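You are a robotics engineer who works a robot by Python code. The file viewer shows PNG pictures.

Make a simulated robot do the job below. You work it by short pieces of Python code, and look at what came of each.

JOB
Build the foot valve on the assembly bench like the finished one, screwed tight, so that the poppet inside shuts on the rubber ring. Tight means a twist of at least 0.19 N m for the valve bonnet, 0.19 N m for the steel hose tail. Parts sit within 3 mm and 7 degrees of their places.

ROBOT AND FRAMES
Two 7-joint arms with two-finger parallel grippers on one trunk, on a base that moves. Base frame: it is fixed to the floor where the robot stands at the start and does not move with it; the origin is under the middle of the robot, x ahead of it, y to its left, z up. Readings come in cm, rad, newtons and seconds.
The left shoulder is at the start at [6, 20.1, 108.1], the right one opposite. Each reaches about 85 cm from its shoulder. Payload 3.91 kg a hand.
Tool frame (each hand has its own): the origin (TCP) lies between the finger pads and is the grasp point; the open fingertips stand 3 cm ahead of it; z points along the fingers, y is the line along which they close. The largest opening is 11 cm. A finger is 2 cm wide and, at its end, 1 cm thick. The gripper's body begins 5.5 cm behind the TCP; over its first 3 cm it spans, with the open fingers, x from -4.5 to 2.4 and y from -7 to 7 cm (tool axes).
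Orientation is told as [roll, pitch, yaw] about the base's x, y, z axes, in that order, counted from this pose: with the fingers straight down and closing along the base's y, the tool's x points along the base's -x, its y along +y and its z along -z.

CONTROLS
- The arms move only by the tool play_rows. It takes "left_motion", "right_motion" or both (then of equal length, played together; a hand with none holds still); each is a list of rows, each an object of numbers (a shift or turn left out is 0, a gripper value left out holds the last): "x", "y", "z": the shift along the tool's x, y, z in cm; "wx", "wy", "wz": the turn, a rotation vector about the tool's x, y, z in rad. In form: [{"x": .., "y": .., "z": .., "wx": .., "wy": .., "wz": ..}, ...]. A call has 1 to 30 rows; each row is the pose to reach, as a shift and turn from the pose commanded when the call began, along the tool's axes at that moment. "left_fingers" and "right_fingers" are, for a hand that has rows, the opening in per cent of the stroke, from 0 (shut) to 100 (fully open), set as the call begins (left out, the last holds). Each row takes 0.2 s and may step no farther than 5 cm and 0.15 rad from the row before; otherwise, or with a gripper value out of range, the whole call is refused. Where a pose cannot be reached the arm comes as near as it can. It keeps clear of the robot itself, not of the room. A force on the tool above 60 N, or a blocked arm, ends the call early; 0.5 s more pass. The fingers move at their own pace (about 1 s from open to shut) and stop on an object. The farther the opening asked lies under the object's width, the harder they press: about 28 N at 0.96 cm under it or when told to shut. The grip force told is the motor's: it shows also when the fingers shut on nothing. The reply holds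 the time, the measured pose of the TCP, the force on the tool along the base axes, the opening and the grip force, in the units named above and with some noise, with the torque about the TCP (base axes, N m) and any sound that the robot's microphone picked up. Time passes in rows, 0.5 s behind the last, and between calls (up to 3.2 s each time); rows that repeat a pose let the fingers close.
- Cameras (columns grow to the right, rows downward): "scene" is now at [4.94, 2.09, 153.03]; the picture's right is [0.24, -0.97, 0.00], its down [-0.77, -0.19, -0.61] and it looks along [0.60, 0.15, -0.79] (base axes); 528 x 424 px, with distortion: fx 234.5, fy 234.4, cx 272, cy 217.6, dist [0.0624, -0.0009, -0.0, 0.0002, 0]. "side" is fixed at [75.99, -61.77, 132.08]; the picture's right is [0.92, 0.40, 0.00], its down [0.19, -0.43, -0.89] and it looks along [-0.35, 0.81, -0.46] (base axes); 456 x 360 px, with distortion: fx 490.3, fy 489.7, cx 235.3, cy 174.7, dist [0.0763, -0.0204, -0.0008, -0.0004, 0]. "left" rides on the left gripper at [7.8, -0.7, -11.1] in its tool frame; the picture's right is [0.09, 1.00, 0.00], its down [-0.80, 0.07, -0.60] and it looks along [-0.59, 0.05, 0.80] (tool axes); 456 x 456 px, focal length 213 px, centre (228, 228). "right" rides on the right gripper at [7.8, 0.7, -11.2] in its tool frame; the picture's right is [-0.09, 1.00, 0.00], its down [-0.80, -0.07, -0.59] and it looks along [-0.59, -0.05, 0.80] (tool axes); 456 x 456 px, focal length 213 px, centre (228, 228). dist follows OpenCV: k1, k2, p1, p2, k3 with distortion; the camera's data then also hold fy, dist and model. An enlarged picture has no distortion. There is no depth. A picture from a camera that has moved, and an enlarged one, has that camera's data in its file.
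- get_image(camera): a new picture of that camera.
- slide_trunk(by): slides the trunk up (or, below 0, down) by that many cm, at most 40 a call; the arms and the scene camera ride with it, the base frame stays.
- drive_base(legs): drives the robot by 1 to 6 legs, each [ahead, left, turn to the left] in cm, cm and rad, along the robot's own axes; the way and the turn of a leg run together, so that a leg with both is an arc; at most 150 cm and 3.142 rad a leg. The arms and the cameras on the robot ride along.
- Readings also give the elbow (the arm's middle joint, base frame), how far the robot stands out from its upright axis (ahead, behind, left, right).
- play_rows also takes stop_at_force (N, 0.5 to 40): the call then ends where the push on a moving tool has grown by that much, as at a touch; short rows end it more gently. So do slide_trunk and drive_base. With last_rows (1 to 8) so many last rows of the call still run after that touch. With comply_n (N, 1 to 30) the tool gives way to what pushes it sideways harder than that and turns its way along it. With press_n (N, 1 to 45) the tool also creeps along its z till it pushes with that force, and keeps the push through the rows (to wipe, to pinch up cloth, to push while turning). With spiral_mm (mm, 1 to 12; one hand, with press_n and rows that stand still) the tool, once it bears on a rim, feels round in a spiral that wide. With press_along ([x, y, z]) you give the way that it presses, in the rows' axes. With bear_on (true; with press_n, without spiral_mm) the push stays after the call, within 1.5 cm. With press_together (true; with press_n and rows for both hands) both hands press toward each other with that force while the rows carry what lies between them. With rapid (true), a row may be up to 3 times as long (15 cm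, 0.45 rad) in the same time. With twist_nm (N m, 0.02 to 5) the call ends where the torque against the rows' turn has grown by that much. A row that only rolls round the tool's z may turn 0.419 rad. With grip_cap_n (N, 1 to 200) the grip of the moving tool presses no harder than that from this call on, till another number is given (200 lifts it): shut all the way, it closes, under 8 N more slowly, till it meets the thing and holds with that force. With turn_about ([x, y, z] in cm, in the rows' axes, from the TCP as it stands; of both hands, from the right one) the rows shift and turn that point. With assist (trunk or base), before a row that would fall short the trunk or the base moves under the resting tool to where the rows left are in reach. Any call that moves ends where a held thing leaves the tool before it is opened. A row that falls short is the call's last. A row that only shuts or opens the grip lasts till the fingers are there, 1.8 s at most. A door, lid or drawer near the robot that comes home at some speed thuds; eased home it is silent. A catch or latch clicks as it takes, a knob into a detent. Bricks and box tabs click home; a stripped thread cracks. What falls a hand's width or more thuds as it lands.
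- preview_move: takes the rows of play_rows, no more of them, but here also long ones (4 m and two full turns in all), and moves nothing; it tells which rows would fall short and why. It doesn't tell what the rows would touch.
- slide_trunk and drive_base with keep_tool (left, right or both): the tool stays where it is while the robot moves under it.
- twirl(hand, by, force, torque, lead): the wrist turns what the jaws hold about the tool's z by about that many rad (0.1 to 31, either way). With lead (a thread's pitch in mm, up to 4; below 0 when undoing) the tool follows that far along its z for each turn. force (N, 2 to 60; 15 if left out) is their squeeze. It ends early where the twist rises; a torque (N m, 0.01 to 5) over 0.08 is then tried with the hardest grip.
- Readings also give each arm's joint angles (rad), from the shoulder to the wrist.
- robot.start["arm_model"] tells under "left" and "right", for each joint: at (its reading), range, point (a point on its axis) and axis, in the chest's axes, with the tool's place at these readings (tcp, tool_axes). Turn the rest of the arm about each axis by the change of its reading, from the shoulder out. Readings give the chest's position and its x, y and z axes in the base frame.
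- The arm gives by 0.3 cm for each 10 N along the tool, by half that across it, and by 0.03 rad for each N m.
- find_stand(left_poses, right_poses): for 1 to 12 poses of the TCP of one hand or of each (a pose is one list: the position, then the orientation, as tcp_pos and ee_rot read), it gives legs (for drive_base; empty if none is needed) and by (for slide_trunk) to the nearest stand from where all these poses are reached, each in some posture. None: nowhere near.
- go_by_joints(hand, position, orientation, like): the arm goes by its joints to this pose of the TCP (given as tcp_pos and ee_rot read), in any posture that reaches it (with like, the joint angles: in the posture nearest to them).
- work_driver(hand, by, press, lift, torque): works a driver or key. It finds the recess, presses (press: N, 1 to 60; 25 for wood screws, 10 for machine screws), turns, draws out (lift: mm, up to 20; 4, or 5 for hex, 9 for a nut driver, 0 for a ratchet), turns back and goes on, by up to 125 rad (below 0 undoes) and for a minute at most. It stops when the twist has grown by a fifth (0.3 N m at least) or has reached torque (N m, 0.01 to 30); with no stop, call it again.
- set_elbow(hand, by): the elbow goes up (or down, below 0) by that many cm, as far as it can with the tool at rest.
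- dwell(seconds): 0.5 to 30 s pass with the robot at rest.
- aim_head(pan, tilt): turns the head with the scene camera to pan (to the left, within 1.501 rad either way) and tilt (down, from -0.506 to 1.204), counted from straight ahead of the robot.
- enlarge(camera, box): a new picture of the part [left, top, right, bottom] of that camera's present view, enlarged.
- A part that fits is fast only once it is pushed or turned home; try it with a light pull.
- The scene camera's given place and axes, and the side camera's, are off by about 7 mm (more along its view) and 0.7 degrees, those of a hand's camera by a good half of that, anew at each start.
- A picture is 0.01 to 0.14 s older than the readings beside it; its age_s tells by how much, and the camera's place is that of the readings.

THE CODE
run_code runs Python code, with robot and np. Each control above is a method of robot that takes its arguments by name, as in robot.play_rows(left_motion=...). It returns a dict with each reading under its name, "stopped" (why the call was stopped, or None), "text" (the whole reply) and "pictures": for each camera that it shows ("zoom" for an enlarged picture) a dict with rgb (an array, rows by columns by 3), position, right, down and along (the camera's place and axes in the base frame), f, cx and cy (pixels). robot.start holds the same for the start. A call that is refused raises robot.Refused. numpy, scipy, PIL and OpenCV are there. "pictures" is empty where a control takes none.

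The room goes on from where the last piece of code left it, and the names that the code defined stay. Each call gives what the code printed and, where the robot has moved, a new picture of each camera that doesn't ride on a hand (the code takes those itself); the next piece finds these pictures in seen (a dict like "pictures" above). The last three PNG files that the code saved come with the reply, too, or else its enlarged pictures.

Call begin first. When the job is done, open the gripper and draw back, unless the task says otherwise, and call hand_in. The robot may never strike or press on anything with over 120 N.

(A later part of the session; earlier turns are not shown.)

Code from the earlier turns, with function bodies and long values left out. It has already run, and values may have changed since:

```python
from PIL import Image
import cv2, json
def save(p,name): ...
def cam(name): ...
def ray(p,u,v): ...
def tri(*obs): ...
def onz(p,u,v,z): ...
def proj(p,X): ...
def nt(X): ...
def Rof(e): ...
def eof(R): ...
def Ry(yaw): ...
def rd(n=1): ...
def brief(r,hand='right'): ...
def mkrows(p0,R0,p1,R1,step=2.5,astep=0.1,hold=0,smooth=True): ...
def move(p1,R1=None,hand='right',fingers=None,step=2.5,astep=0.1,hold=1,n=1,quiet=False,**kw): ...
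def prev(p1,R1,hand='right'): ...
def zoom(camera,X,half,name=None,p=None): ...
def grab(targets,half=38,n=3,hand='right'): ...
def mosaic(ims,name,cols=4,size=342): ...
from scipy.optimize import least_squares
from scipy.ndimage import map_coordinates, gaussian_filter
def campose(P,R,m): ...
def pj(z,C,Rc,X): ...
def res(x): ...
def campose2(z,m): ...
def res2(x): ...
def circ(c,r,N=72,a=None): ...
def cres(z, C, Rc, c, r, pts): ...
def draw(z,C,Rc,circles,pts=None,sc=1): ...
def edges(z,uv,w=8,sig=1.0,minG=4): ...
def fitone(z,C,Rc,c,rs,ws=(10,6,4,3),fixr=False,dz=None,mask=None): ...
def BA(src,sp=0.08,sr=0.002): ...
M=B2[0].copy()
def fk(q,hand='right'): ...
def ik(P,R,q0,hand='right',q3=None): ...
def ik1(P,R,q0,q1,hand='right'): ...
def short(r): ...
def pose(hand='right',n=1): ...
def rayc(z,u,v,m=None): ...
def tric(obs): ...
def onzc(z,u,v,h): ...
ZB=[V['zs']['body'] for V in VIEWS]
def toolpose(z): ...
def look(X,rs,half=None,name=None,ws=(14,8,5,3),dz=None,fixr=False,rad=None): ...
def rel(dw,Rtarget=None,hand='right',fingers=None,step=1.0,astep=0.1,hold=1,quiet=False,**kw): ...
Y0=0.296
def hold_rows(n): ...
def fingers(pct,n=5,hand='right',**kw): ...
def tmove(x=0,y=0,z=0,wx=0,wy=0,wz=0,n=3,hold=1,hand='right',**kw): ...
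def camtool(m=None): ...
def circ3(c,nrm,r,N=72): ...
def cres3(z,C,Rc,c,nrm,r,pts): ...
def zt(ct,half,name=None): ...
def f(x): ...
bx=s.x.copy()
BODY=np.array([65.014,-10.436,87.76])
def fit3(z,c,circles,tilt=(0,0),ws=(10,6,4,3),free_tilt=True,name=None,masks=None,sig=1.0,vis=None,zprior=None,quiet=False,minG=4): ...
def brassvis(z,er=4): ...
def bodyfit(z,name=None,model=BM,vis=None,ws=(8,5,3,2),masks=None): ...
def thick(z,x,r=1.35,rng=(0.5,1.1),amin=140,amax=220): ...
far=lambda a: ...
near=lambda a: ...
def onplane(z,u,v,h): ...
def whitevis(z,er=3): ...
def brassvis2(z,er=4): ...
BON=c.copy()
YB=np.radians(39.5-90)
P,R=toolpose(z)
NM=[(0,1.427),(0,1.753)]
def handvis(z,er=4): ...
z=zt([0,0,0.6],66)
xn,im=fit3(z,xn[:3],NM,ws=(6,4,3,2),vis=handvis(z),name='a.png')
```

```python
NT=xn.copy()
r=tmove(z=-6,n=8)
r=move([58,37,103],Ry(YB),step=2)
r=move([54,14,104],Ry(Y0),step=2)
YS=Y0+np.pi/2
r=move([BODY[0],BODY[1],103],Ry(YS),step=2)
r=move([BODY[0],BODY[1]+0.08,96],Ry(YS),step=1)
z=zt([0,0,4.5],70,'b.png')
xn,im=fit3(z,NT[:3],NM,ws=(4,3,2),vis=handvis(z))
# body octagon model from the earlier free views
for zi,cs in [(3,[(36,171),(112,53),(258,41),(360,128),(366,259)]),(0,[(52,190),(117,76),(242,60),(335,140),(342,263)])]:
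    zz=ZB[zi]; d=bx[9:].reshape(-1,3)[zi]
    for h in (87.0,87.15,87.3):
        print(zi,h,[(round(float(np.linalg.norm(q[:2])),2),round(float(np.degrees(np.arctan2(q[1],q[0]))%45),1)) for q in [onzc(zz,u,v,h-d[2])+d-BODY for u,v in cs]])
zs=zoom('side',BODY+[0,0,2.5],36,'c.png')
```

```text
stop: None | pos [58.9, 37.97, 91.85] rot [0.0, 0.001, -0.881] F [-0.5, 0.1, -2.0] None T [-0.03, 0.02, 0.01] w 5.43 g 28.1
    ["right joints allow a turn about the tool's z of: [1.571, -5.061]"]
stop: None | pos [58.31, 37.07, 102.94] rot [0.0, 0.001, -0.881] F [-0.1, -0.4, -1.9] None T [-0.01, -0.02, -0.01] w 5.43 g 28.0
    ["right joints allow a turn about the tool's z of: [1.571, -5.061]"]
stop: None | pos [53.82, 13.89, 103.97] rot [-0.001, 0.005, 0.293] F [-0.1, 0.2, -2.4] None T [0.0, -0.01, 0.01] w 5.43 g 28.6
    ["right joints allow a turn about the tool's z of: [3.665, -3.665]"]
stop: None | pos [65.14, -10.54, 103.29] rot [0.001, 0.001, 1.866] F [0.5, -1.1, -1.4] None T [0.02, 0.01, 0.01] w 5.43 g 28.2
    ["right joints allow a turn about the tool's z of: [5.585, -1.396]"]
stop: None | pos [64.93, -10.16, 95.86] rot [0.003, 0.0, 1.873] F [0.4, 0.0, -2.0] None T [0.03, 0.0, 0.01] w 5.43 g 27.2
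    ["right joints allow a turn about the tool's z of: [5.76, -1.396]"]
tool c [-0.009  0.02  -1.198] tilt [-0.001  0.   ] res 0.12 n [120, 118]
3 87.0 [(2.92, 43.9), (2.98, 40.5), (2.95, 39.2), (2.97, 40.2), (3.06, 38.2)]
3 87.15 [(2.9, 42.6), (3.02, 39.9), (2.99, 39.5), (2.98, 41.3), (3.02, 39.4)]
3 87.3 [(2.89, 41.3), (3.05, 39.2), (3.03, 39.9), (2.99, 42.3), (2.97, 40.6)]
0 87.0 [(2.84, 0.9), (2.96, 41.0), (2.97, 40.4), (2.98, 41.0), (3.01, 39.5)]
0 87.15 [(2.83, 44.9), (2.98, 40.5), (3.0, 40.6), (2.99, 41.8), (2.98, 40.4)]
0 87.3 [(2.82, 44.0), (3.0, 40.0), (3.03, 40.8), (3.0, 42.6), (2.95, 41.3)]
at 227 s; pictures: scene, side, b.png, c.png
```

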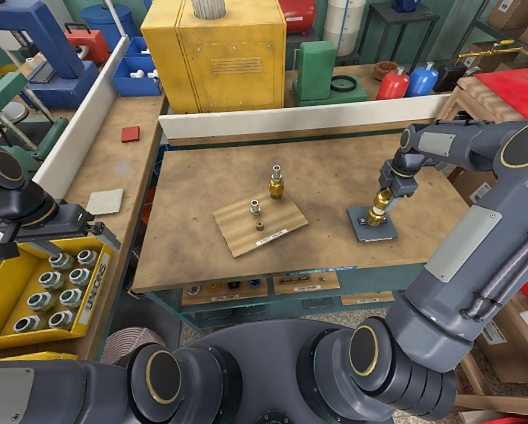

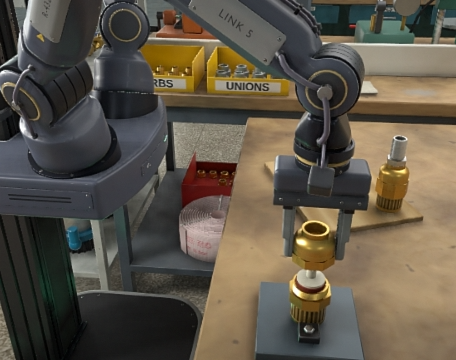

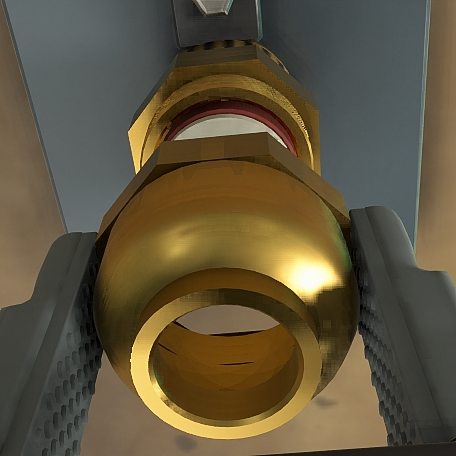

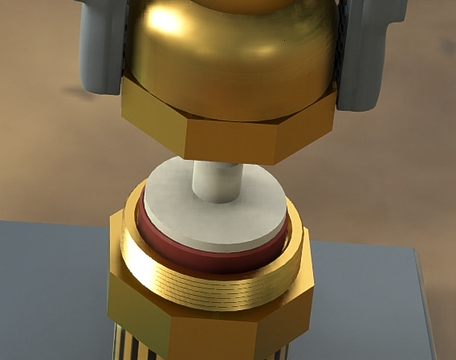

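```python
def edges_n(z,uv,nrm,w=8,sig=1.0,minG=3):
    key='_g%s'%sig
    if key not in z: z[key]=gaussian_filter(z['rgb'].astype(float),(sig,sig,0))
    im=z[key]; ss=np.arange(-w-1,w+1.01,0.25)
    pts=uv[:,None,:]+ss[None,:,None]*nrm[:,None,:]
    prof=np.stack([map_coordinates(im[...,c],[pts[...,1]-.5,pts[...,0]-.5],order=1,mode='nearest') for c in range(3)],-1)
    g=np.linalg.norm(gaussian_filter(prof,(0,2,0),order=(0,1,0),mode='nearest')*4,axis=2)
    i=(g*np.exp(-0.5*(ss/w)**2)[None]).argmax(1); n=len(ss); ar=np.arange(len(i))
    for _ in range(4):
        i=np.clip(i,1,n-2); i=i+(g[ar,i+1]>g[ar,i])*1-((g[ar,i-1]>g[ar,i])&(g[ar,i+1]<=g[ar,i]))*1
    i=np.clip(i,1,n-2); G=g[ar,i]; den=np.minimum(g[ar,i-1]-2*G+g[ar,i+1],-1e-9)
    off=np.clip(0.5*(g[ar,i-1]-g[ar,i+1])/den,-1,1); H,W=im.shape[:2]
    ok=(G>minG)&(i>2)&(i<n-3)&(uv[:,0]>w)&(uv[:,0]<W-w)&(uv[:,1]>w)&(uv[:,1]<H-w)
    return uv+(ss[i]+off*0.25)[:,None]*nrm, ok
def poly(n,rc,a0,h,k=14):
    a=a0+np.arange(n+1)*2*np.pi/n; V=np.c_[rc*np.cos(a),rc*np.sin(a),h+0*a]; s=np.linspace(0.06,0.94,k)
    return np.concatenate([V[i]+s[:,None]*(V[i+1]-V[i]) for i in range(n)]), np.concatenate([np.tile((V[i+1]-V[i])/np.linalg.norm(V[i+1]-V[i]),(k,1)) for i in range(n)])
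def ring_(r,h,N=100):
    a=np.arange(N)*2*np.pi/N; return np.c_[r*np.cos(a),r*np.sin(a),h+0*a], np.c_[-np.sin(a),np.cos(a),0*a]
def cat(*ms): return np.concatenate([m[0] for m in ms]),np.concatenate([m[1] for m in ms])
def mfit(z,C,Rc,model,x0,visf=None,ws=(8,5,3,2),prior=None,name=None):
    x=np.array(x0,float)
    for w in ws:
        X,T=model(x); uv=pj(z,C,Rc,X); t=pj(z,C,Rc,X+0.01*T)-uv; nrm=np.c_[t[:,1],-t[:,0]]; nrm/=np.linalg.norm(nrm,axis=1)[:,None]
        e,ok=edges_n(z,uv,nrm,w); v=np.ones(len(X),bool) if visf is None else visf(X,uv); ok&=v
        def f(y):
            q=((pj(z,C,Rc,model(y)[0])-e)*nrm).sum(1)[ok]
            return q if prior is None else np.r_[q,prior(y)]
        s=least_squares(f,x,loss='cauchy',f_scale=0.5,x_scale='jac'); x=s.x
    im=np.ascontiguousarray(z['rgb']).astype(np.uint8).copy()
    for (u,vv),o in zip(pj(z,C,Rc,model(x)[0])[v],ok[v]): cv2.circle(im,(int((u-.5)*16),int((vv-.5)*16)),12,(0,255,0) if o else (255,0,255),-1,cv2.LINE_AA,4)
    if name: Image.fromarray(im).save(name)
    return x,np.median(abs(s.fun)),int(ok.sum()),im
def hidden(X,C,cyls):
    # is the sight line from X to camera C cut by an upright cylinder (centre xy, radius, z0, z1)?
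    h=np.zeros(len(X),bool)
    for (cx,cy),r,z0,z1 in cyls:
        for zz_ in np.linspace(z0,z1,8):
            s=(zz_-X[:,2])/(C[2]-X[:,2]); Q=X+(C-X)*s[:,None]; h|=(s>1e-3)&(np.hypot(Q[:,0]-cx,Q[:,1]-cy)<r)
    return h
oo=[];ims=[]
for zz,d in zip(ZB,bx[9:].reshape(-1,3)):
    C,Rc=campose2(zz,M); C=C+d
    def mod(x): X,T=poly(8,x[0],x[1],x[2]); return X+BODY,T
    x,m,n,im=mfit(zz,C,Rc,mod,[2.98,np.radians(40.5),-0.6],visf=lambda X,uv:~hidden(X,C,[(BODY[:2],2.55,87.3,88.1)])); oo.append(x); ims.append(im); print(x[0].round(3),np.degrees(x[1]).round(2),x[2].round(3),m.round(2),n)
OCT=np.median(oo,0); mosaic(ims,'a.png',cols=3,size=400)
```

```text
2.974 40.71 -0.628 0.07 77
2.975 40.65 -0.625 0.11 68
2.973 40.73 -0.629 0.07 74
2.974 40.77 -0.629 0.08 69
2.971 40.79 -0.632 0.06 75
2.972 40.69 -0.629 0.08 68
at 227 s; pictures: a.png
```

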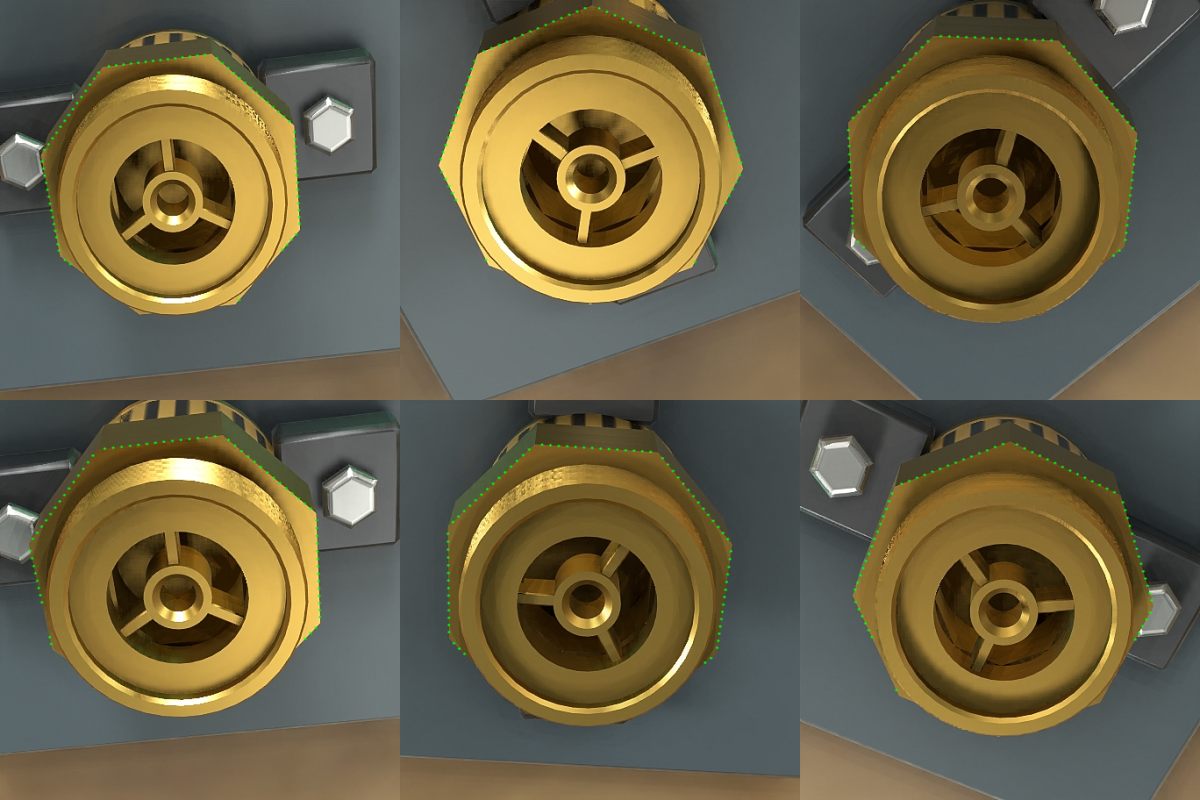

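```python
def body_under(name='a.png',ct=(0,0,6),half=42,rim=True,cylr=3.05,zb=3.42,ws=(8,5,3,2),guess=None):
    z=zt(ct,half); C,Rc=campose2(z,M); P,R=toolpose(z)
    X0,T0_=cat(poly(8,*OCT),ring_(2.403,0.405)) if rim else poly(8,*OCT)
    fy=R[:,1]
    cyl=[(P[:2],cylr,P[2]-zb,P[2]+0.2),((P+fy*3.3)[:2],1.15,P[2]-3,P[2]+3),((P-fy*3.3)[:2],1.15,P[2]-3,P[2]+3)]
    def vis(X,uv): return ~hidden(X,C,cyl)&~(hidden(X,C,[(BODY[:2],2.52,87.3,88.1)])&(X[:,2]<87.7))
    x,m,n,im=mfit(z,C,Rc,lambda x:(X0+x,T0_),BODY if guess is None else guess,visf=vis,prior=lambda y:[(y[2]-BODY[2])/0.1*0.7],name=name,ws=ws)
    t=R.T@(x-P); print('hub world',x.round(2),'tool',t.round(3),'res',m.round(2),n,'| rot',eof(R).round(3),'camTCP',P.round(2)); return t
t=body_under(ct=(0,0,7.2))
r=tmove(x=t[0]+0.01,y=t[1]-0.02,z=1.5,n=5,stop_at_force=4)
t=body_under('b.png',ct=(0,0,6))
r=tmove(x=t[0]+0.01,y=t[1]-0.02,z=t[2]-0.405-3.38-0.5,n=8,stop_at_force=3)
t=body_under('c.png',ct=(0,0,4.5),half=48,rim=False)
```

```text
hub world [ 64.99 -10.53  87.8 ] tool [0.126 0.008 7.968] res 0.11 93 | rot [0.002 0.002 1.873] camTCP [ 64.97 -10.39  95.76]
stop: None | pos [65.01, -10.46, 94.22] rot [0.003, 0.002, 1.873] F [0.0, -0.4, -1.0] None T [0.03, -0.03, 0.03] w 5.43 g 28.5
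    ["right joints allow a turn about the tool's z of: [5.76, -1.396]"]
hub world [ 65.09 -10.52  87.74] tool [-0.148 -0.014  6.428] res 0.11 59 | rot [0.001 0.002 1.873] camTCP [ 65.13 -10.66  94.17]
stop: None | pos [64.95, -10.26, 92.15] rot [0.001, 0.003, 1.875] F [-0.5, -0.7, -2.4] None T [-0.01, -0.03, 0.02] w 5.43 g 28.1
    ["right joints allow a turn about the tool's z of: [5.76, -1.396]"]
hub world [ 65.02 -10.31  87.75] tool [0.011 0.029 4.328] res 0.08 35 | rot [0.001 0.001 1.872] camTCP [ 65.05 -10.29  92.08]
at 231 s; pictures: scene, side, a.png, b.png, c.png
```

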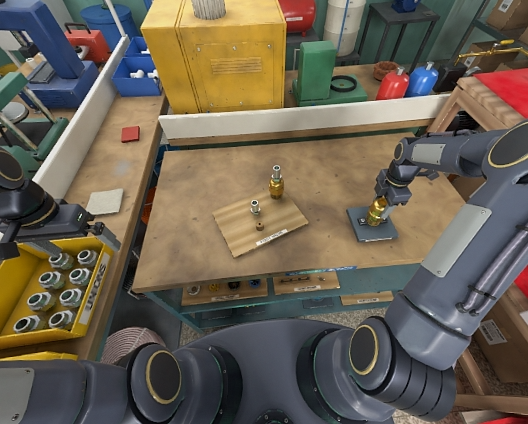

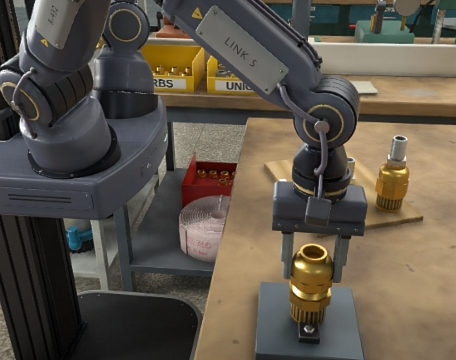

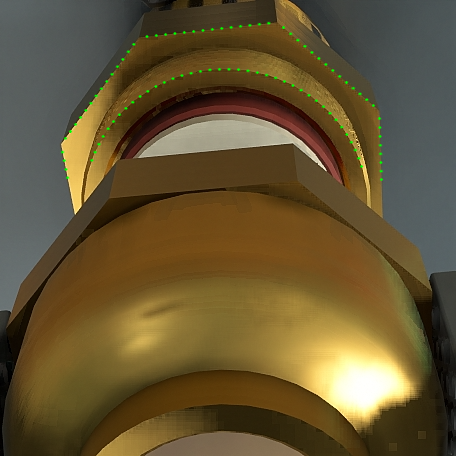

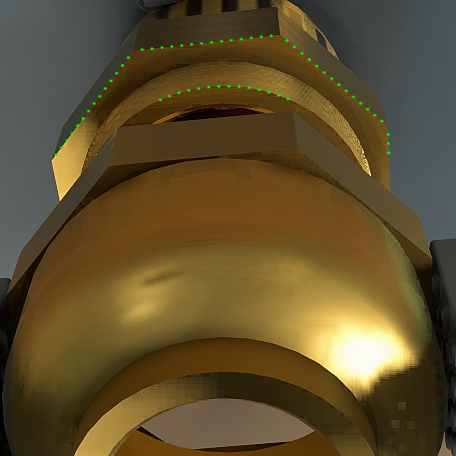

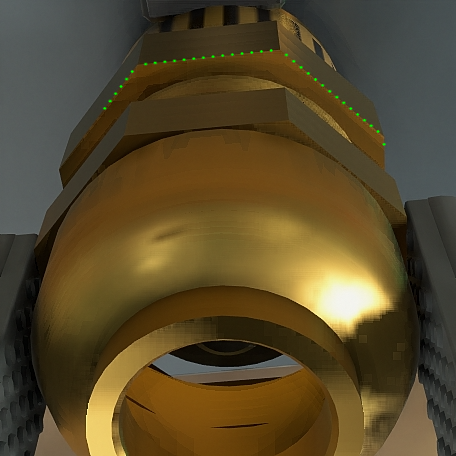

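```python
zs0=zoom('side',BODY+[0,0,1.5],36,'b.png')
r=tmove(x=0.015,y=0.01,z=1.4,n=20,stop_at_force=4)
t=body_under('a.png',ct=(0,0,3.5),half=52,rim=False)
z=zt([0,0,0.6],66); xn,im=fit3(z,NT[:3],NM,ws=(4,3,2),vis=handvis(z))
print('gap bonnet bottom to body octagon',t[2]+0.629-(xn[2]+4.56))
zs=zoom('side',BODY+[0,0,1.5],36,'c.png')
```

```text
stop: stopped in row 14 (right hand): the force on the tool changed by as much as was asked; the commanded pose now lies on the row's line, as far along as the tool got | pos [64.91, -10.33, 91.38] rot [0.0, 0.005, 1.874] F [-0.6, -3.5, -3.1] None T [0.06, -0.04, 0.04] w 5.43 g 28.0
    ["right joints allow a turn about the tool's z of: [5.76, -1.396]", "stopped in row 14 (right hand): the force on the tool changed by as much as was asked; the commanded pose now lies on the row's line, as far along as the tool got"]
hub world [3387.58 1083.24   87.76] tool [  -53.985 -3497.65      2.832] res 0.0 0 | rot [0.    0.004 1.873] camTCP [ 64.9  -10.49  91.35]
tool c [ 0.001  0.015 -1.176] tilt [-0.001  0.   ] res 0.1 n [110, 117]
gap bonnet bottom to body octagon 0.07755251565537291
at 234 s; pictures: scene, side, b.png, a.png, c.png
```

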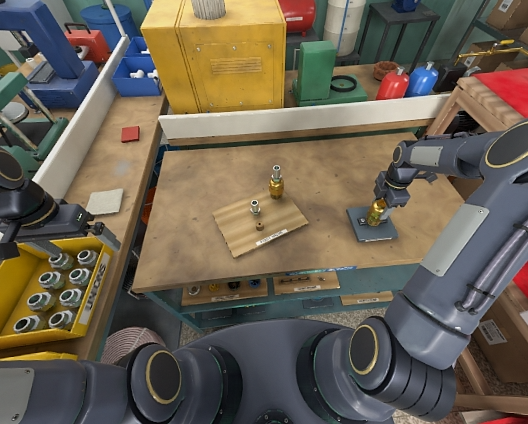

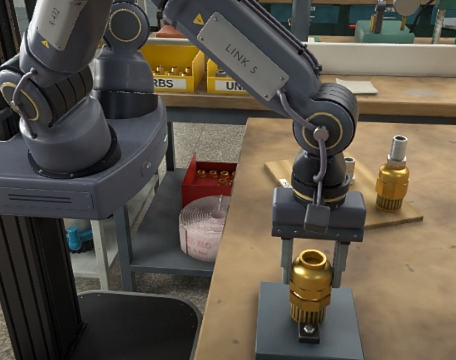

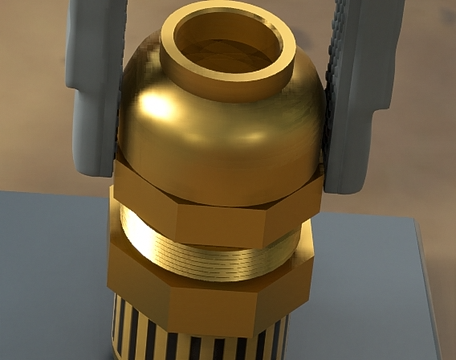

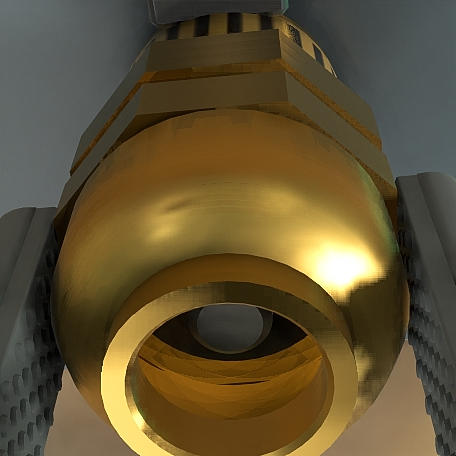

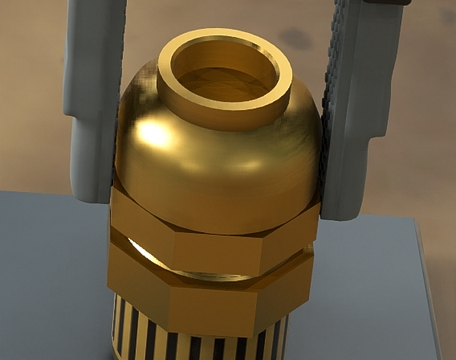

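```python
r=tmove(x=0.05,n=1,hold=3)
def spin(ang,step=0.2,hold=2,lead=0.0,**kw):
    n=int(np.ceil(abs(ang)/step)); assert n+hold<=30
    rows=[dict(z=float(lead*ang*s/(2*np.pi)),wz=float(ang*s)) for s in list(np.arange(1,n+1)/n)+[1]*hold]
    r=robot.play_rows(right_motion=rows,**kw); brief(r); return r
r=robot.play_rows(right_motion=hold_rows(6),press_n=6); brief(r)
r=spin(-0.9,step=0.15,press_n=6,twist_nm=0.2)
zs=zoom('side',BODY+[0,0,1.5],36,'c.png')
```

```text
stop: None | pos [64.91, -10.33, 91.38] rot [0.0, 0.004, 1.874] F [1.2, -3.1, -3.6] [0.73, -2.28, -3.47] T [-0.11, -0.02, -0.02] w 5.43 g 28.0
    ["right joints allow a turn about the tool's z of: [5.76, -1.396]"]
stop: None | pos [64.91, -10.33, 91.38] rot [0.0, 0.004, 1.874] F [-1.9, -1.4, 3.8] [-1.33, -1.2, 4.2] T [-0.01, 0.0, 0.04] w 5.43 g 28.4
    ["right joints allow a turn about the tool's z of: [5.76, -1.396]"]
stop: stopped in row 2 (right hand): the torque grew by the amount asked; the commanded pose is now the measured one | pos [64.91, -10.32, 91.36] rot [0.001, -0.001, 1.945] F [-0.2, 0.4, -0.7] None T [0.15, -0.12, 0.08] w 5.47 g 27.4
    ["right joints allow a turn about the tool's z of: [5.76, -1.396]", 'stopped in row 2 (right hand): the torque grew by the amount asked; the commanded pose is now the measured one']
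at 237 s; pictures: scene, side, c.png
```

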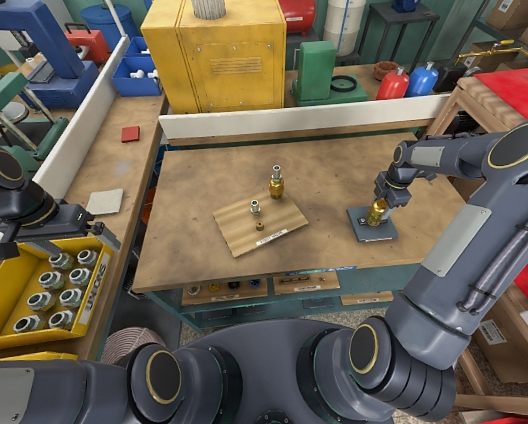

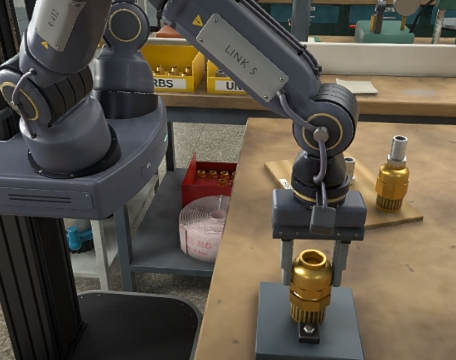

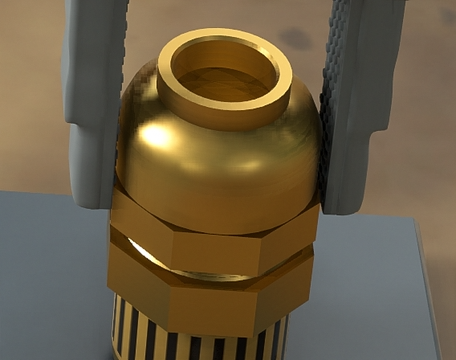

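```python
r=spin(0.07,step=0.07,hold=2)
r=spin(1.0,step=0.1,press_n=6,twist_nm=0.2)
zs=zoom('side',BODY+[0,0,1.5],36,'c.png')
z=zt([0,0,0.6],66); xn,im=fit3(z,NT[:3],NM,ws=(4,3,2),vis=handvis(z),name='a.png')
```

```text
stop: None | pos [64.91, -10.32, 91.36] rot [0.0, -0.004, 1.876] F [-0.4, -1.0, -0.6] [-0.28, -0.54, -1.23] T [0.03, -0.01, 0.02] w 5.47 g 28.6
    ["right joints allow a turn about the tool's z of: [5.76, -1.396]"]
stop: None | pos [64.87, -10.31, 91.33] rot [0.0, -0.003, 0.876] F [-1.1, 0.2, 4.1] [-0.54, -0.23, 3.97] T [-0.02, 0.01, 0.06] w 5.47 g 27.7
    ["right joints allow a turn about the tool's z of: [4.712, -2.443]"]
tool c [ 0.001  0.013 -1.195] tilt [0.005 0.001] res 0.12 n [107, 120]
at 241 s; pictures: scene, side, c.png, a.png
```

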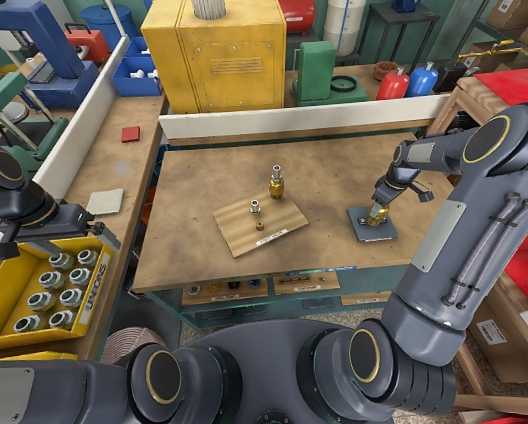

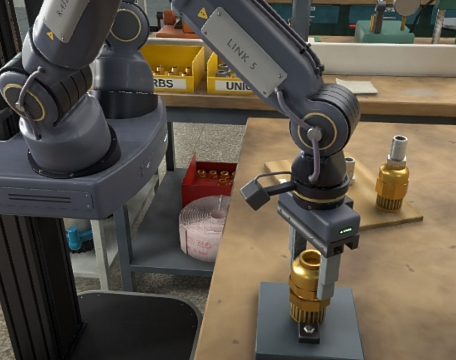

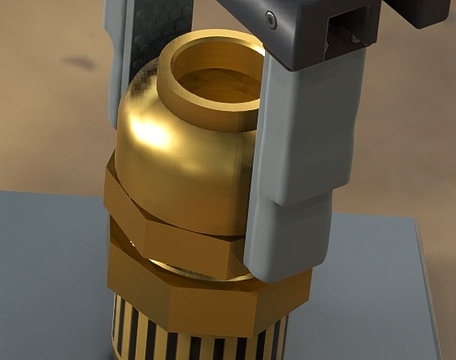

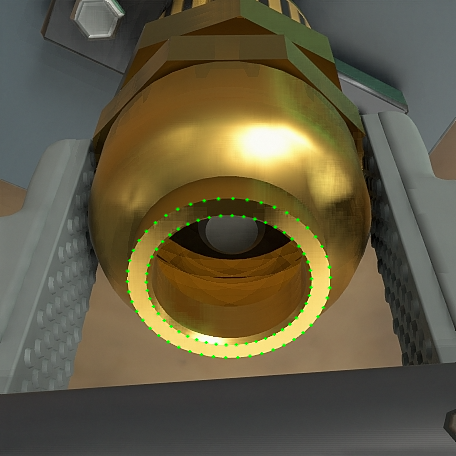

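```python
r=spin(1.5*np.pi-1.0,step=0.2,press_n=6,twist_nm=0.2)
zs=zoom('side',BODY+[0,0,1.5],36,'c.png')
z=zt([0,0,0.6],66); xn,im=fit3(z,NT[:3],NM,ws=(4,3,2),vis=handvis(z),name='a.png')
```

```text
stop: None | pos [65.03, -10.28, 91.11] rot [-0.002, -0.002, -2.835] F [-2.0, 1.4, 3.2] [-1.05, 1.77, 3.35] T [-0.02, 0.01, 0.01] w 5.46 g 28.6
    ["right joints allow a turn about the tool's z of: [1.047, -6.283]"]
tool c [ 0.007  0.012 -1.194] tilt [0.004 0.001] res 0.15 n [120, 120]
at 245 s; pictures: scene, side, c.png, a.png
```

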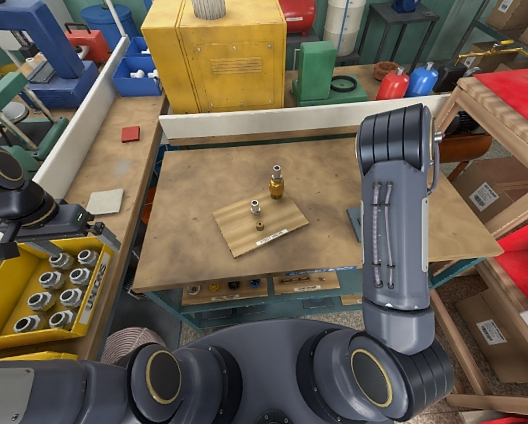

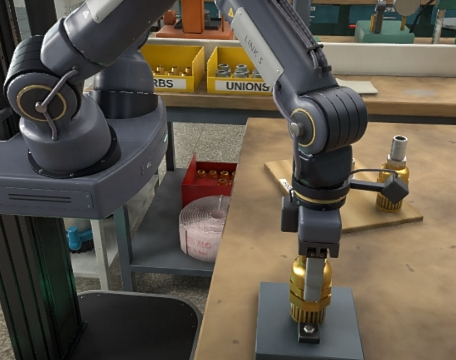

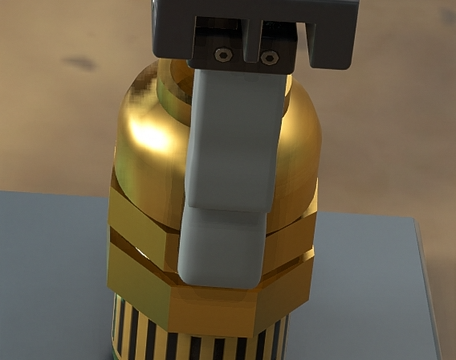

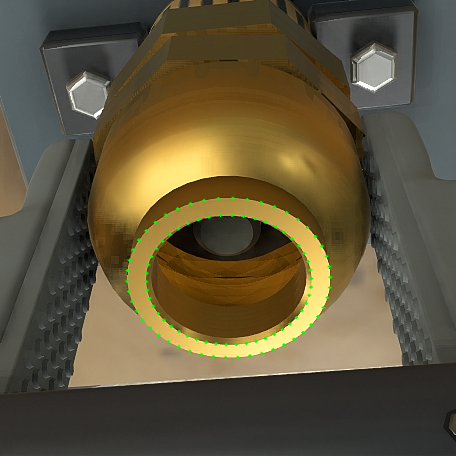

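```python
def neckfit(c0,model=None,ct=(0,0,0.6),half=66,name=None,quiet=False):
    z=zt(ct,half); P,R=toolpose(z); dn=R.T@np.array([0,0,-1.])
    x,im=fit3(z,c0,model or NM,tilt=dn[:2]/dn[2],free_tilt=False,ws=(8,5,3,2),vis=handvis(z),name=name,quiet=quiet)
    return x,(P+R@x[:3])
def regrip(back,opening,ztop,model=None,cap=28,ct=(0,0,0.6),half=66):
    r=fingers(opening,n=4)
    p0,R0=pose(); yaw=eof(R0)[2]
    r=spin(-back,step=0.3,hold=1)
    p0,R0=pose(); yaw=eof(R0)[2]
    r=move(p0,Ry(yaw),hold=1,quiet=True)
    for i in range(3):
        x,w=neckfit([0,0,ztop],model,ct,half); print('   top world',w.round(2))
        if abs(x[0])<0.05 and abs(x[1]-0.012)<0.05 and abs(x[2]-ztop)<0.12: break
        assert np.linalg.norm(x[:3]-[0,0,ztop])<0.6
        r=tmove(x=x[0],y=x[1]-0.012,z=x[2]-ztop,n=1,hold=2)
    r=fingers(0,n=7,grip_cap_n=cap); return r
r=regrip(1.5*np.pi,66,-1.19); print(r['right_joint angles'],r['right_elbow'])
zs=zoom('side',BODY+[0,0,1.5],36,'b.png')
r=spin(1.5*np.pi,step=0.2,press_n=6,twist_nm=0.2)
zs=zoom('side',BODY+[0,0,1.5],36,'c.png')
```

```text
stop: None | pos [65.0, -10.41, 91.15] rot [-0.002, -0.004, -2.835] F [0.0, 0.0, 0.5] [-0.18, 0.37, 0.12] T [0.0, 0.01, 0.06] w 7.26 g 0.1
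    ["right joints allow a turn about the tool's z of: [1.047, -6.283]"]
stop: None | pos [65.04, -10.46, 90.92] rot [0.002, 0.001, 1.874] F [-0.8, -0.4, -0.1] None T [0.0, 0.0, 0.02] w 7.26 g 0.0
    ["right joints allow a turn about the tool's z of: [5.76, -1.571]"]
tool c [ 0.337  0.073 -1.503] tilt [-0.003  0.005] res 1.31 n [55, 73]
   top world [ 64.98 -10.87  92.39]
stop: None | pos [65.05, -10.63, 91.17] rot [-0.004, 0.003, 1.873] F [0.1, 0.3, 0.0] [0.1, 0.01, -0.26] T [0.03, -0.01, 0.03] w 7.26 g 0.0
    ["right joints allow a turn about the tool's z of: [5.76, -1.396]"]
tool c [ 0.15   0.006 -1.309] tilt [-0.002  0.003] res 1.18 n [54, 84]
   top world [ 65.16 -10.99  92.34]
stop: None | pos [65.18, -10.88, 91.28] rot [-0.004, 0.002, 1.876] F [0.4, 0.5, -0.6] [-0.18, -0.02, 0.5] T [0.0, 0.03, -0.01] w 7.26 g 0.0
    ["right joints allow a turn about the tool's z of: [5.76, -1.396]"]
tool c [ 0.015  0.012 -1.252] tilt [-0.003  0.004] res 1.09 n [48, 80]
   top world [ 65.02 -11.11  92.65]
stop: None | pos [65.06, -10.87, 91.4] rot [-0.003, 0.001, 1.872] F [0.8, 0.1, 2.0] [0.55, 0.01, 1.53] T [-0.01, -0.05, -0.04] w 5.48 g 28.4
    ["right joints allow a turn about the tool's z of: [5.76, -1.396]"]
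[0.443, 0.637, 0.049, 1.482, -0.443, 0.922, -1.731] [40.18, -14.4, 130.49]
stop: None | pos [65.27, -10.14, 91.04] rot [0.0, 0.019, -2.834] F [6.1, 11.0, 5.3] [5.96, 11.47, 5.22] T [-0.18, -0.09, -0.05] w 5.42 g 26.8
    ["right joints allow a turn about the tool's z of: [1.047, -6.283]"]
at 262 s; pictures: scene, side, b.png, c.png
```

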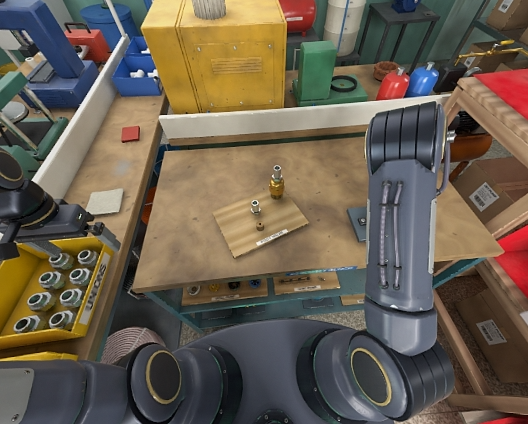

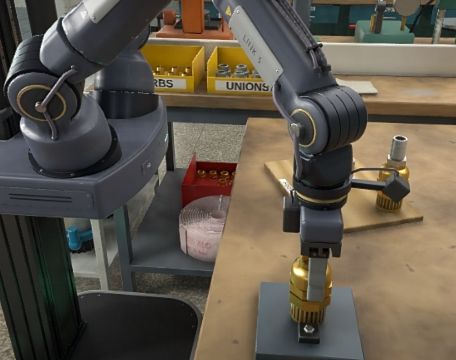

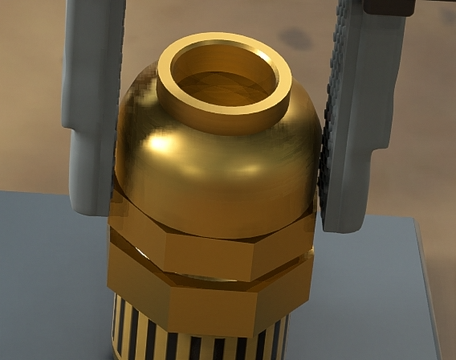

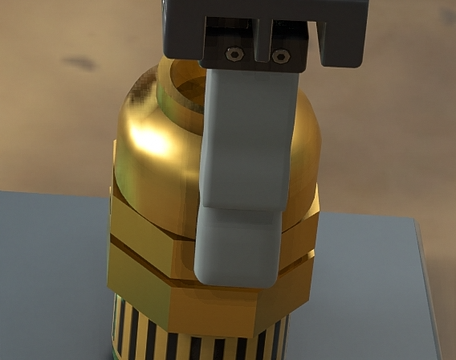

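```python
r=fingers(68,n=4)
p0,R0=pose(); r=move([65.0,-10.38,91.05],Ry(eof(R0)[2]))
r=spin(-1.5*np.pi,step=0.3,hold=1)
def gridinit(z,c0,circles,tilt,span=(0.6,0.4,0.5),st=0.04):
    C,Rc=camtool(); im=gaussian_filter(z['rgb'].astype(float),(1.3,1.3,0)); gy,gx=np.gradient(im,axis=(0,1))
    n=np.array([tilt[0],tilt[1],1.]); n/=np.linalg.norm(n)
    base=[circ3(d*n,n,r,48) for d,r in circles]
    uv=[pj(z,C,Rc,b+c0) for b in base]; t=np.concatenate([np.roll(u,-1,0)-np.roll(u,1,0) for u in uv]); nr=np.c_[t[:,1],-t[:,0]]; nr/=np.linalg.norm(nr,axis=1)[:,None]
    B=np.concatenate(base)
    G=np.stack(np.meshgrid(np.arange(-span[0],span[0]+1e-6,st),np.arange(-span[1],span[1]+1e-6,st),np.arange(-span[2],span[2]+1e-6,st*2.5),indexing='ij'),-1).reshape(-1,3)+c0
    U=pj(z,C,Rc,G[:,None,:]+B[None]); i=np.clip(U.astype(int),0,455)
    g=np.linalg.norm(gx[i[...,1],i[...,0]]*nr[None,:,0,None]+gy[i[...,1],i[...,0]]*nr[None,:,1,None],axis=2)
    return G[np.minimum(g,12).mean(1).argmax()]
def neckfit(c0,model=None,ct=(0,0,0.6),half=66,name=None,quiet=False,span=(0.6,0.4,0.5)):
    model=model or NM
    z=zt(ct,half); P,R=toolpose(z); dn=R.T@np.array([0,0,-1.]); tl=dn[:2]/dn[2]
    c=gridinit(z,np.array(c0,float),model,tl,span)
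    x,im=fit3(z,c,model,tilt=tl,free_tilt=False,ws=(3,2,2),name=name,quiet=quiet)
    return x,(P+R@x[:3])
x,w=neckfit([0,0,-1.1],name='a.png'); print(w.round(2))
zs=zoom('side',BODY+[0,0,1.5],36,'b.png')
```

```text
stop: None | pos [65.31, -10.18, 91.02] rot [0.0, 0.005, -2.836] F [0.6, 0.0, 0.4] [0.15, -0.22, -0.26] T [0.0, 0.02, -0.02] w 7.54 g 0.1
    ["right joints allow a turn about the tool's z of: [1.047, -6.283]"]
stop: None | pos [64.87, -11.08, 90.87] rot [-0.002, -0.003, -2.837] F [-0.1, -0.3, -0.2] None T [0.01, 0.03, -0.04] w 7.54 g 0.0
    ["right joints allow a turn about the tool's z of: [1.047, -6.283]"]
stop: None | pos [64.86, -11.08, 90.92] rot [-0.001, -0.001, 1.879] F [0.0, 0.4, 0.7] None T [0.0, -0.02, 0.0] w 7.54 g 0.0
    ["right joints allow a turn about the tool's z of: [5.76, -1.571]"]
tool c [-0.651 -0.427 -1.346] tilt [-0.001  0.   ] res 0.15 n [118, 101]
[ 64.89 -10.5   92.29]
at 271 s; pictures: scene, side, a.png, b.png
```

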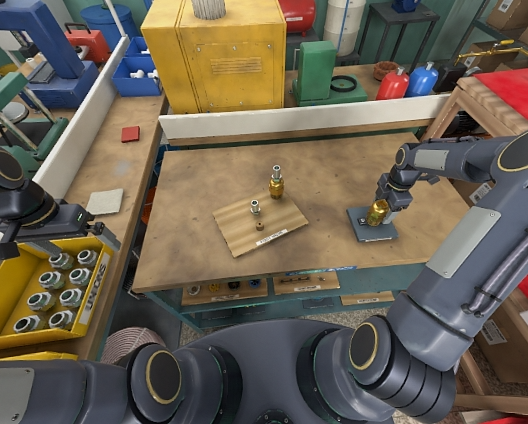

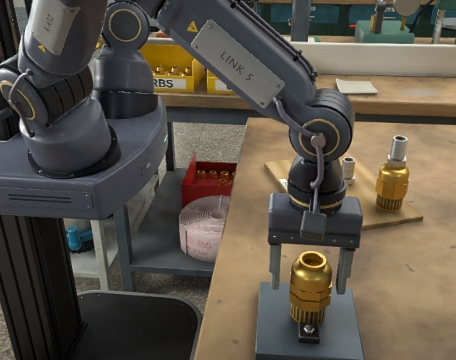

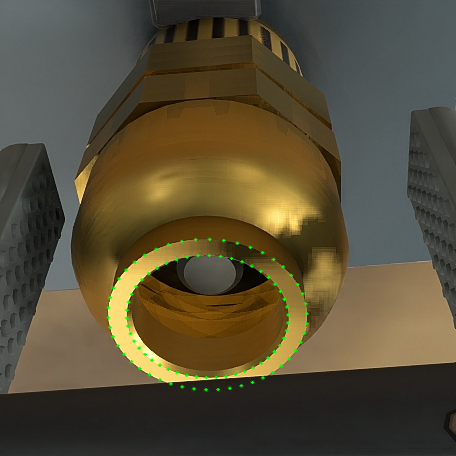

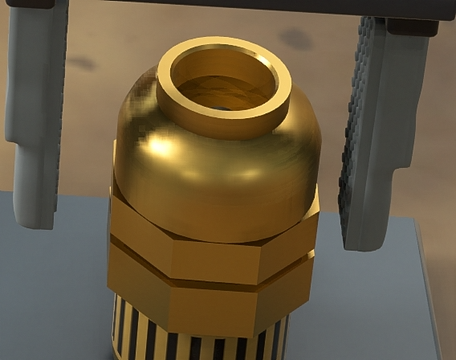

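```python
def polyangle(z,x,n,rc,dzs,a_rng):
    # direction (tool frame) of the flats' normal nearest to the tool's y, from near-side edges
    C,Rc=camtool(); im=gaussian_filter(z['rgb'].astype(float),(1.0,1.0,0)); gy,gx=np.gradient(im,axis=(0,1)); sc=[]
    As=np.arange(-a_rng,a_rng,0.004)
    for a in As:
        s=0
        for dz in dzs:
            X,T=poly(n,rc,np.pi/2+a+np.pi/n,dz,k=20); k=X[:,0]>0.35*rc; X=X[k]+x[:3]; T=T[k]
            uv=pj(z,C,Rc,X); t=pj(z,C,Rc,X+0.01*T)-uv; nr=np.c_[t[:,1],-t[:,0]]; nr/=np.linalg.norm(nr,axis=1)[:,None]
            best=0
            for o in (-2,-1,0,1,2):
                i=np.clip((uv+o*nr).astype(int),0,455); g=np.linalg.norm(gx[i[:,1],i[:,0]]*nr[:,0,None]+gy[i[:,1],i[:,0]]*nr[:,1,None],axis=1); best=max(best,np.minimum(g,10).mean())
            s+=best
        sc.append(s)
    sc=gaussian_filter(np.array(sc),2,mode='wrap'); return As[sc.argmax()],sc.max()/np.median(sc)
def neckfit(c0,model=None,ct=(0,0,0.6),half=66,name=None,quiet=False,span=(0.6,0.4,0.5)):
    model=model or NM
    z=zt(ct,half); P,R=toolpose(z); dn=R.T@np.array([0,0,-1.]); tl=dn[:2]/dn[2]
    c=gridinit(z,np.array(c0,float),model,tl,span)
    x,im=fit3(z,c,model,tilt=tl,free_tilt=False,ws=(3,2,2),name=name,quiet=quiet)
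    return x,(P+R@x[:3]),z
def centre(ztop,model=None,pl=(8,2.97,(3.25,4.56)),ct=(0,0,0.6),half=66,name='a.png',ytar=0.012):
    for i in range(4):
        x,w,z=neckfit([0,0,ztop],model,ct,half,name=name); a,q=polyangle(z,x,*pl,np.pi/pl[0]); print('   top world',w.round(2),'flat angle',round(a,3),round(q,2))
        if abs(x[0])<0.06 and abs(x[1]-ytar)<0.06 and abs(x[2]-ztop)<0.12 and abs(a)<0.03 and np.hypot(x[3],x[4])<0.008: return True
        assert np.linalg.norm(x[:3]-[0,0,ztop])<1.0
        r=tmove(x=x[0],y=x[1]-ytar,z=x[2]-ztop,wz=a,wx=-x[4]*0.8,wy=x[3]*0.8,n=max(1,int(abs(a)/0.1)+1),hold=2)
    return False
ok=centre(-1.19); print(ok)
```

```text
tool c [-0.651 -0.427 -1.346] tilt [-0.001  0.   ] res 0.14 n [118, 101]
   top world [ 64.89 -10.5   92.29] flat angle 0.007 1.75
stop: None | pos [64.93, -10.22, 91.13] rot [0.0, 0.001, 1.869] F [-0.2, -0.2, 0.3] [-0.15, 0.14, 0.05] T [0.0, -0.01, 0.04] w 7.54 g 0.1
    ["right joints allow a turn about the tool's z of: [5.76, -1.571]"]
tool c [ 0.016  0.021 -1.16 ] tilt [-0.001 -0.   ] res 0.15 n [118, 120]
   top world [ 64.92 -10.49  92.14] flat angle -0.005 1.79
True
at 272 s; pictures: scene, side, a.png
```

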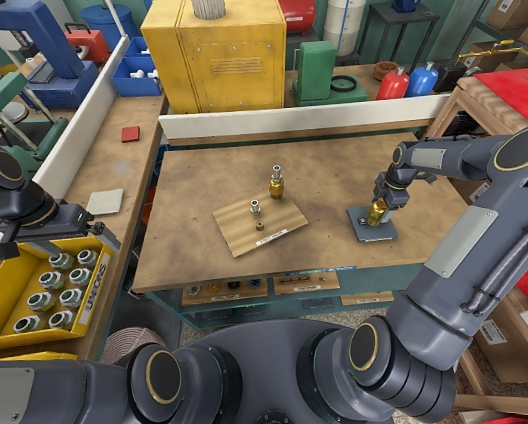

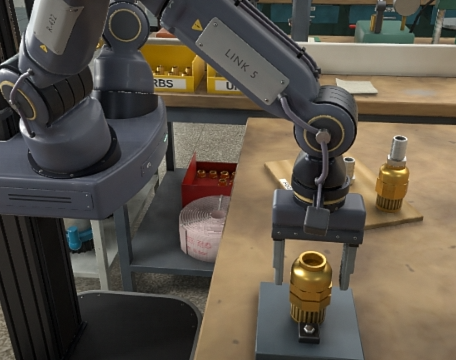

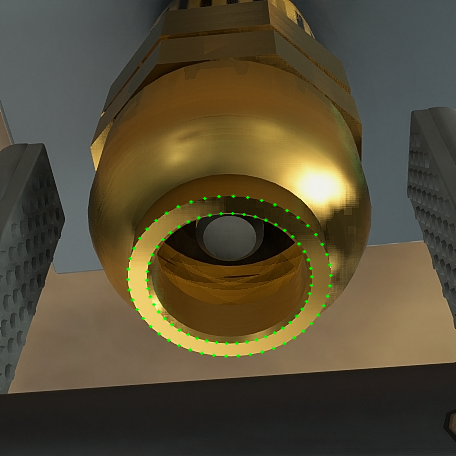

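```python
def stroke(ang=1.5*np.pi,cap=28,tw=0.2,press=5,step=0.2):
    fingers(0,n=7,grip_cap_n=cap)
    return spin(ang,step=step,press_n=press,twist_nm=tw)
def goback(ang=1.5*np.pi,opening=68):
    fingers(opening,n=4)
    r=spin(-ang,step=0.3,hold=1); return r
ims=[]
for k in range(2):
    r=stroke()
    ims.append(zoom('side',BODY+[0,0,1.5],36))
    if r['stopped']: break
    goback()
    if not centre(-1.19): break
mosaic(ims,'b.png',cols=2,size=456)
```

```text
stop: None | pos [64.93, -10.23, 91.16] rot [0.002, 0.001, 1.869] F [0.3, 0.8, 2.4] [0.13, 0.14, 1.47] T [-0.04, -0.06, -0.02] w 5.43 g 28.0
    ["right joints allow a turn about the tool's z of: [5.76, -1.571]"]
stop: None | pos [65.03, -10.37, 90.89] rot [0.001, 0.0, -2.843] F [0.8, 1.0, 4.3] [-0.05, 0.88, 4.66] T [0.07, 0.05, 0.03] w 5.43 g 27.9
    ["right joints allow a turn about the tool's z of: [1.047, -6.283]"]
stop: None | pos [65.02, -10.35, 90.92] rot [0.001, 0.0, -2.843] F [-0.2, 0.4, -0.5] [0.2, 0.03, -0.24] T [0.03, 0.01, -0.01] w 7.53 g 0.1
    ["right joints allow a turn about the tool's z of: [1.047, -6.283]"]
stop: None | pos [64.94, -10.48, 90.69] rot [0.004, 0.0, 1.871] F [0.3, -0.6, -0.5] None T [-0.03, -0.01, -0.02] w 7.53 g 0.1
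    ["right joints allow a turn about the tool's z of: [5.76, -1.571]"]
tool c [-0.071 -0.02  -1.328] tilt [ 0.002 -0.004] res 0.14 n [120, 118]
   top world [ 65.03 -10.45  92.02] flat angle -0.005 1.75
stop: None | pos [65.03, -10.25, 90.98] rot [0.0, -0.002, 1.873] F [0.2, 0.0, -0.5] [0.0, 0.08, 0.33] T [0.02, -0.01, 0.0] w 7.53 g 0.0
    ["right joints allow a turn about the tool's z of: [5.76, -1.571]"]
tool c [ 0.023  0.078 -1.17 ] tilt [0.004 0.001] res 0.13 n [119, 119]
   top world [ 64.94 -10.49  91.99] flat angle 0.003 1.76
stop: None | pos [65.08, -10.27, 90.79] rot [0.0, -0.002, 1.873] F [1.2, -0.1, -0.5] [-0.01, -0.14, -0.03] T [-0.02, -0.02, 0.02] w 7.53 g 0.1
    ["right joints allow a turn about the tool's z of: [5.76, -1.571]"]
tool c [ 0.096  0.048 -1.229] tilt [ 0.001 -0.   ] res 0.15 n [119, 119]
   top world [ 65.11 -10.56  92.09] flat angle 0.003 1.77
stop: None | pos [64.99, -10.39, 90.82] rot [0.002, 0.007, 1.867] F [0.1, -0.3, -0.2] [0.22, 0.03, -0.12] T [-0.01, 0.01, 0.0] w 7.53 g 0.0
    ["right joints allow a turn about the tool's z of: [5.76, -1.571]"]
tool c [ 0.04   0.028 -1.21 ] tilt [-0.006 -0.002] res 0.14 n [119, 118]
   top world [ 64.92 -10.46  92.17] flat angle -0.005 1.89
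stop: None | pos [64.99, -10.4, 90.86] rot [0.005, 0.005, 1.865] F [0.5, 0.3, -0.8] [0.23, 0.29, 0.0] T [0.01, -0.02, 0.04] w 5.43 g 28.4
    ["right joints allow a turn about the tool's z of: [5.76, -1.571]"]
stop: stopped in row 25 (right hand): the torque grew by the amount asked; the commanded pose is now the measured one | pos [65.02, -10.33, 90.81] rot [0.003, 0.003, -2.661] F [-0.4, -0.8, 3.5] None T [0.08, 0.0, -0.26] w 5.43 g 27.7
    ["right joints allow a turn about the tool's z of: [1.222, -6.109]", 'stopped in row 25 (right hand): the torque grew by the amount asked; the commanded pose is now the measured one']
at 295 s; pictures: scene, side, a.png, b.png
```

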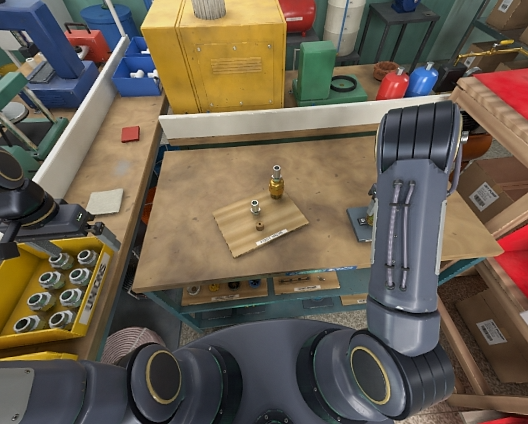

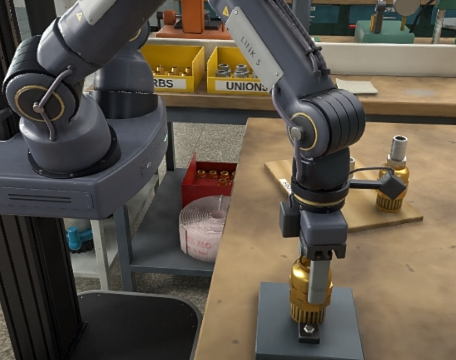

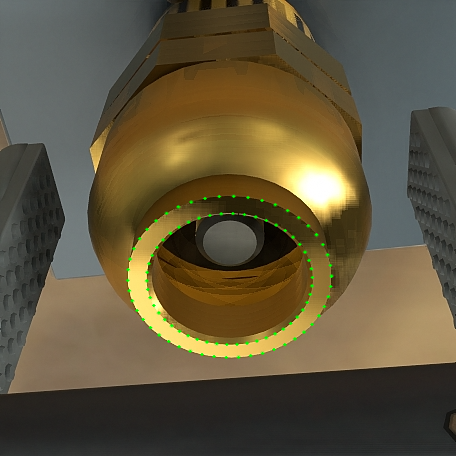

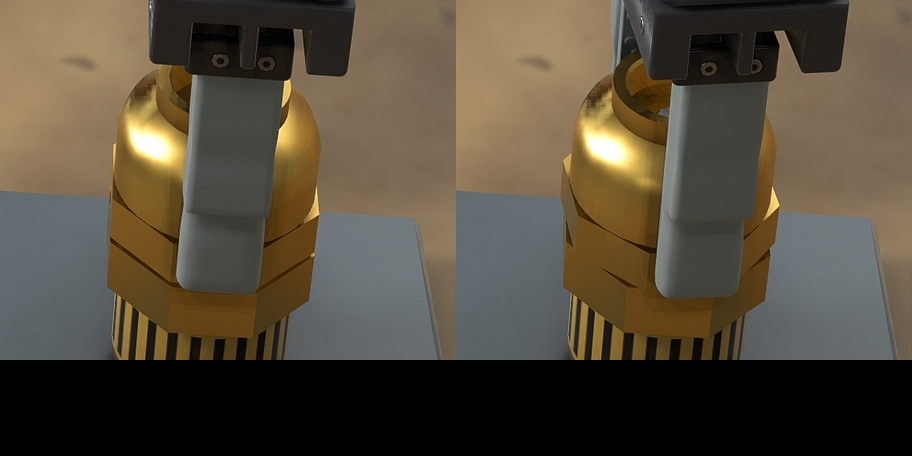

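```python
r=robot.dwell(seconds=0.5); brief(r)
r=goback()
x,w,z=neckfit([0,0,-1.19],name='a.png'); print(w.round(2)); print(polyangle(z,x,8,2.97,(3.25,4.56),np.pi/8))
zs=zoom('side',BODY+[0,0,1.0],30,'b.png')
ZF2=zoom('side',np.array([70.9,25.5,88]),30,'c.png')
```

```text
stop: None | pos [65.02, -10.33, 90.81] rot [0.003, 0.003, -2.659] F [0.4, 0.0, 2.7] [0.65, -0.04, 2.18] T [0.0, -0.07, -0.22] w 5.43 g 28.2
stop: None | pos [65.01, -10.36, 90.71] rot [0.001, 0.004, -2.651] F [-0.2, 0.3, 0.2] [0.16, 0.36, 0.58] T [0.01, 0.01, -0.01] w 7.54 g 0.1
    ["right joints allow a turn about the tool's z of: [1.222, -6.109]"]
stop: None | pos [65.05, -10.53, 90.86] rot [-0.001, 0.002, 2.063] F [0.4, 0.2, -0.6] None T [0.02, -0.02, -0.01] w 7.54 g 0.0
    ["right joints allow a turn about the tool's z of: [5.934, -1.396]"]
tool c [-0.095  0.055 -1.165] tilt [-0.001  0.002] res 0.17 n [115, 112]
[ 64.98 -10.54  91.8 ]
(np.float64(0.007300918301276216), np.float64(1.6183307894016619))
at 301 s; pictures: scene, side, a.png, b.png, c.png
```

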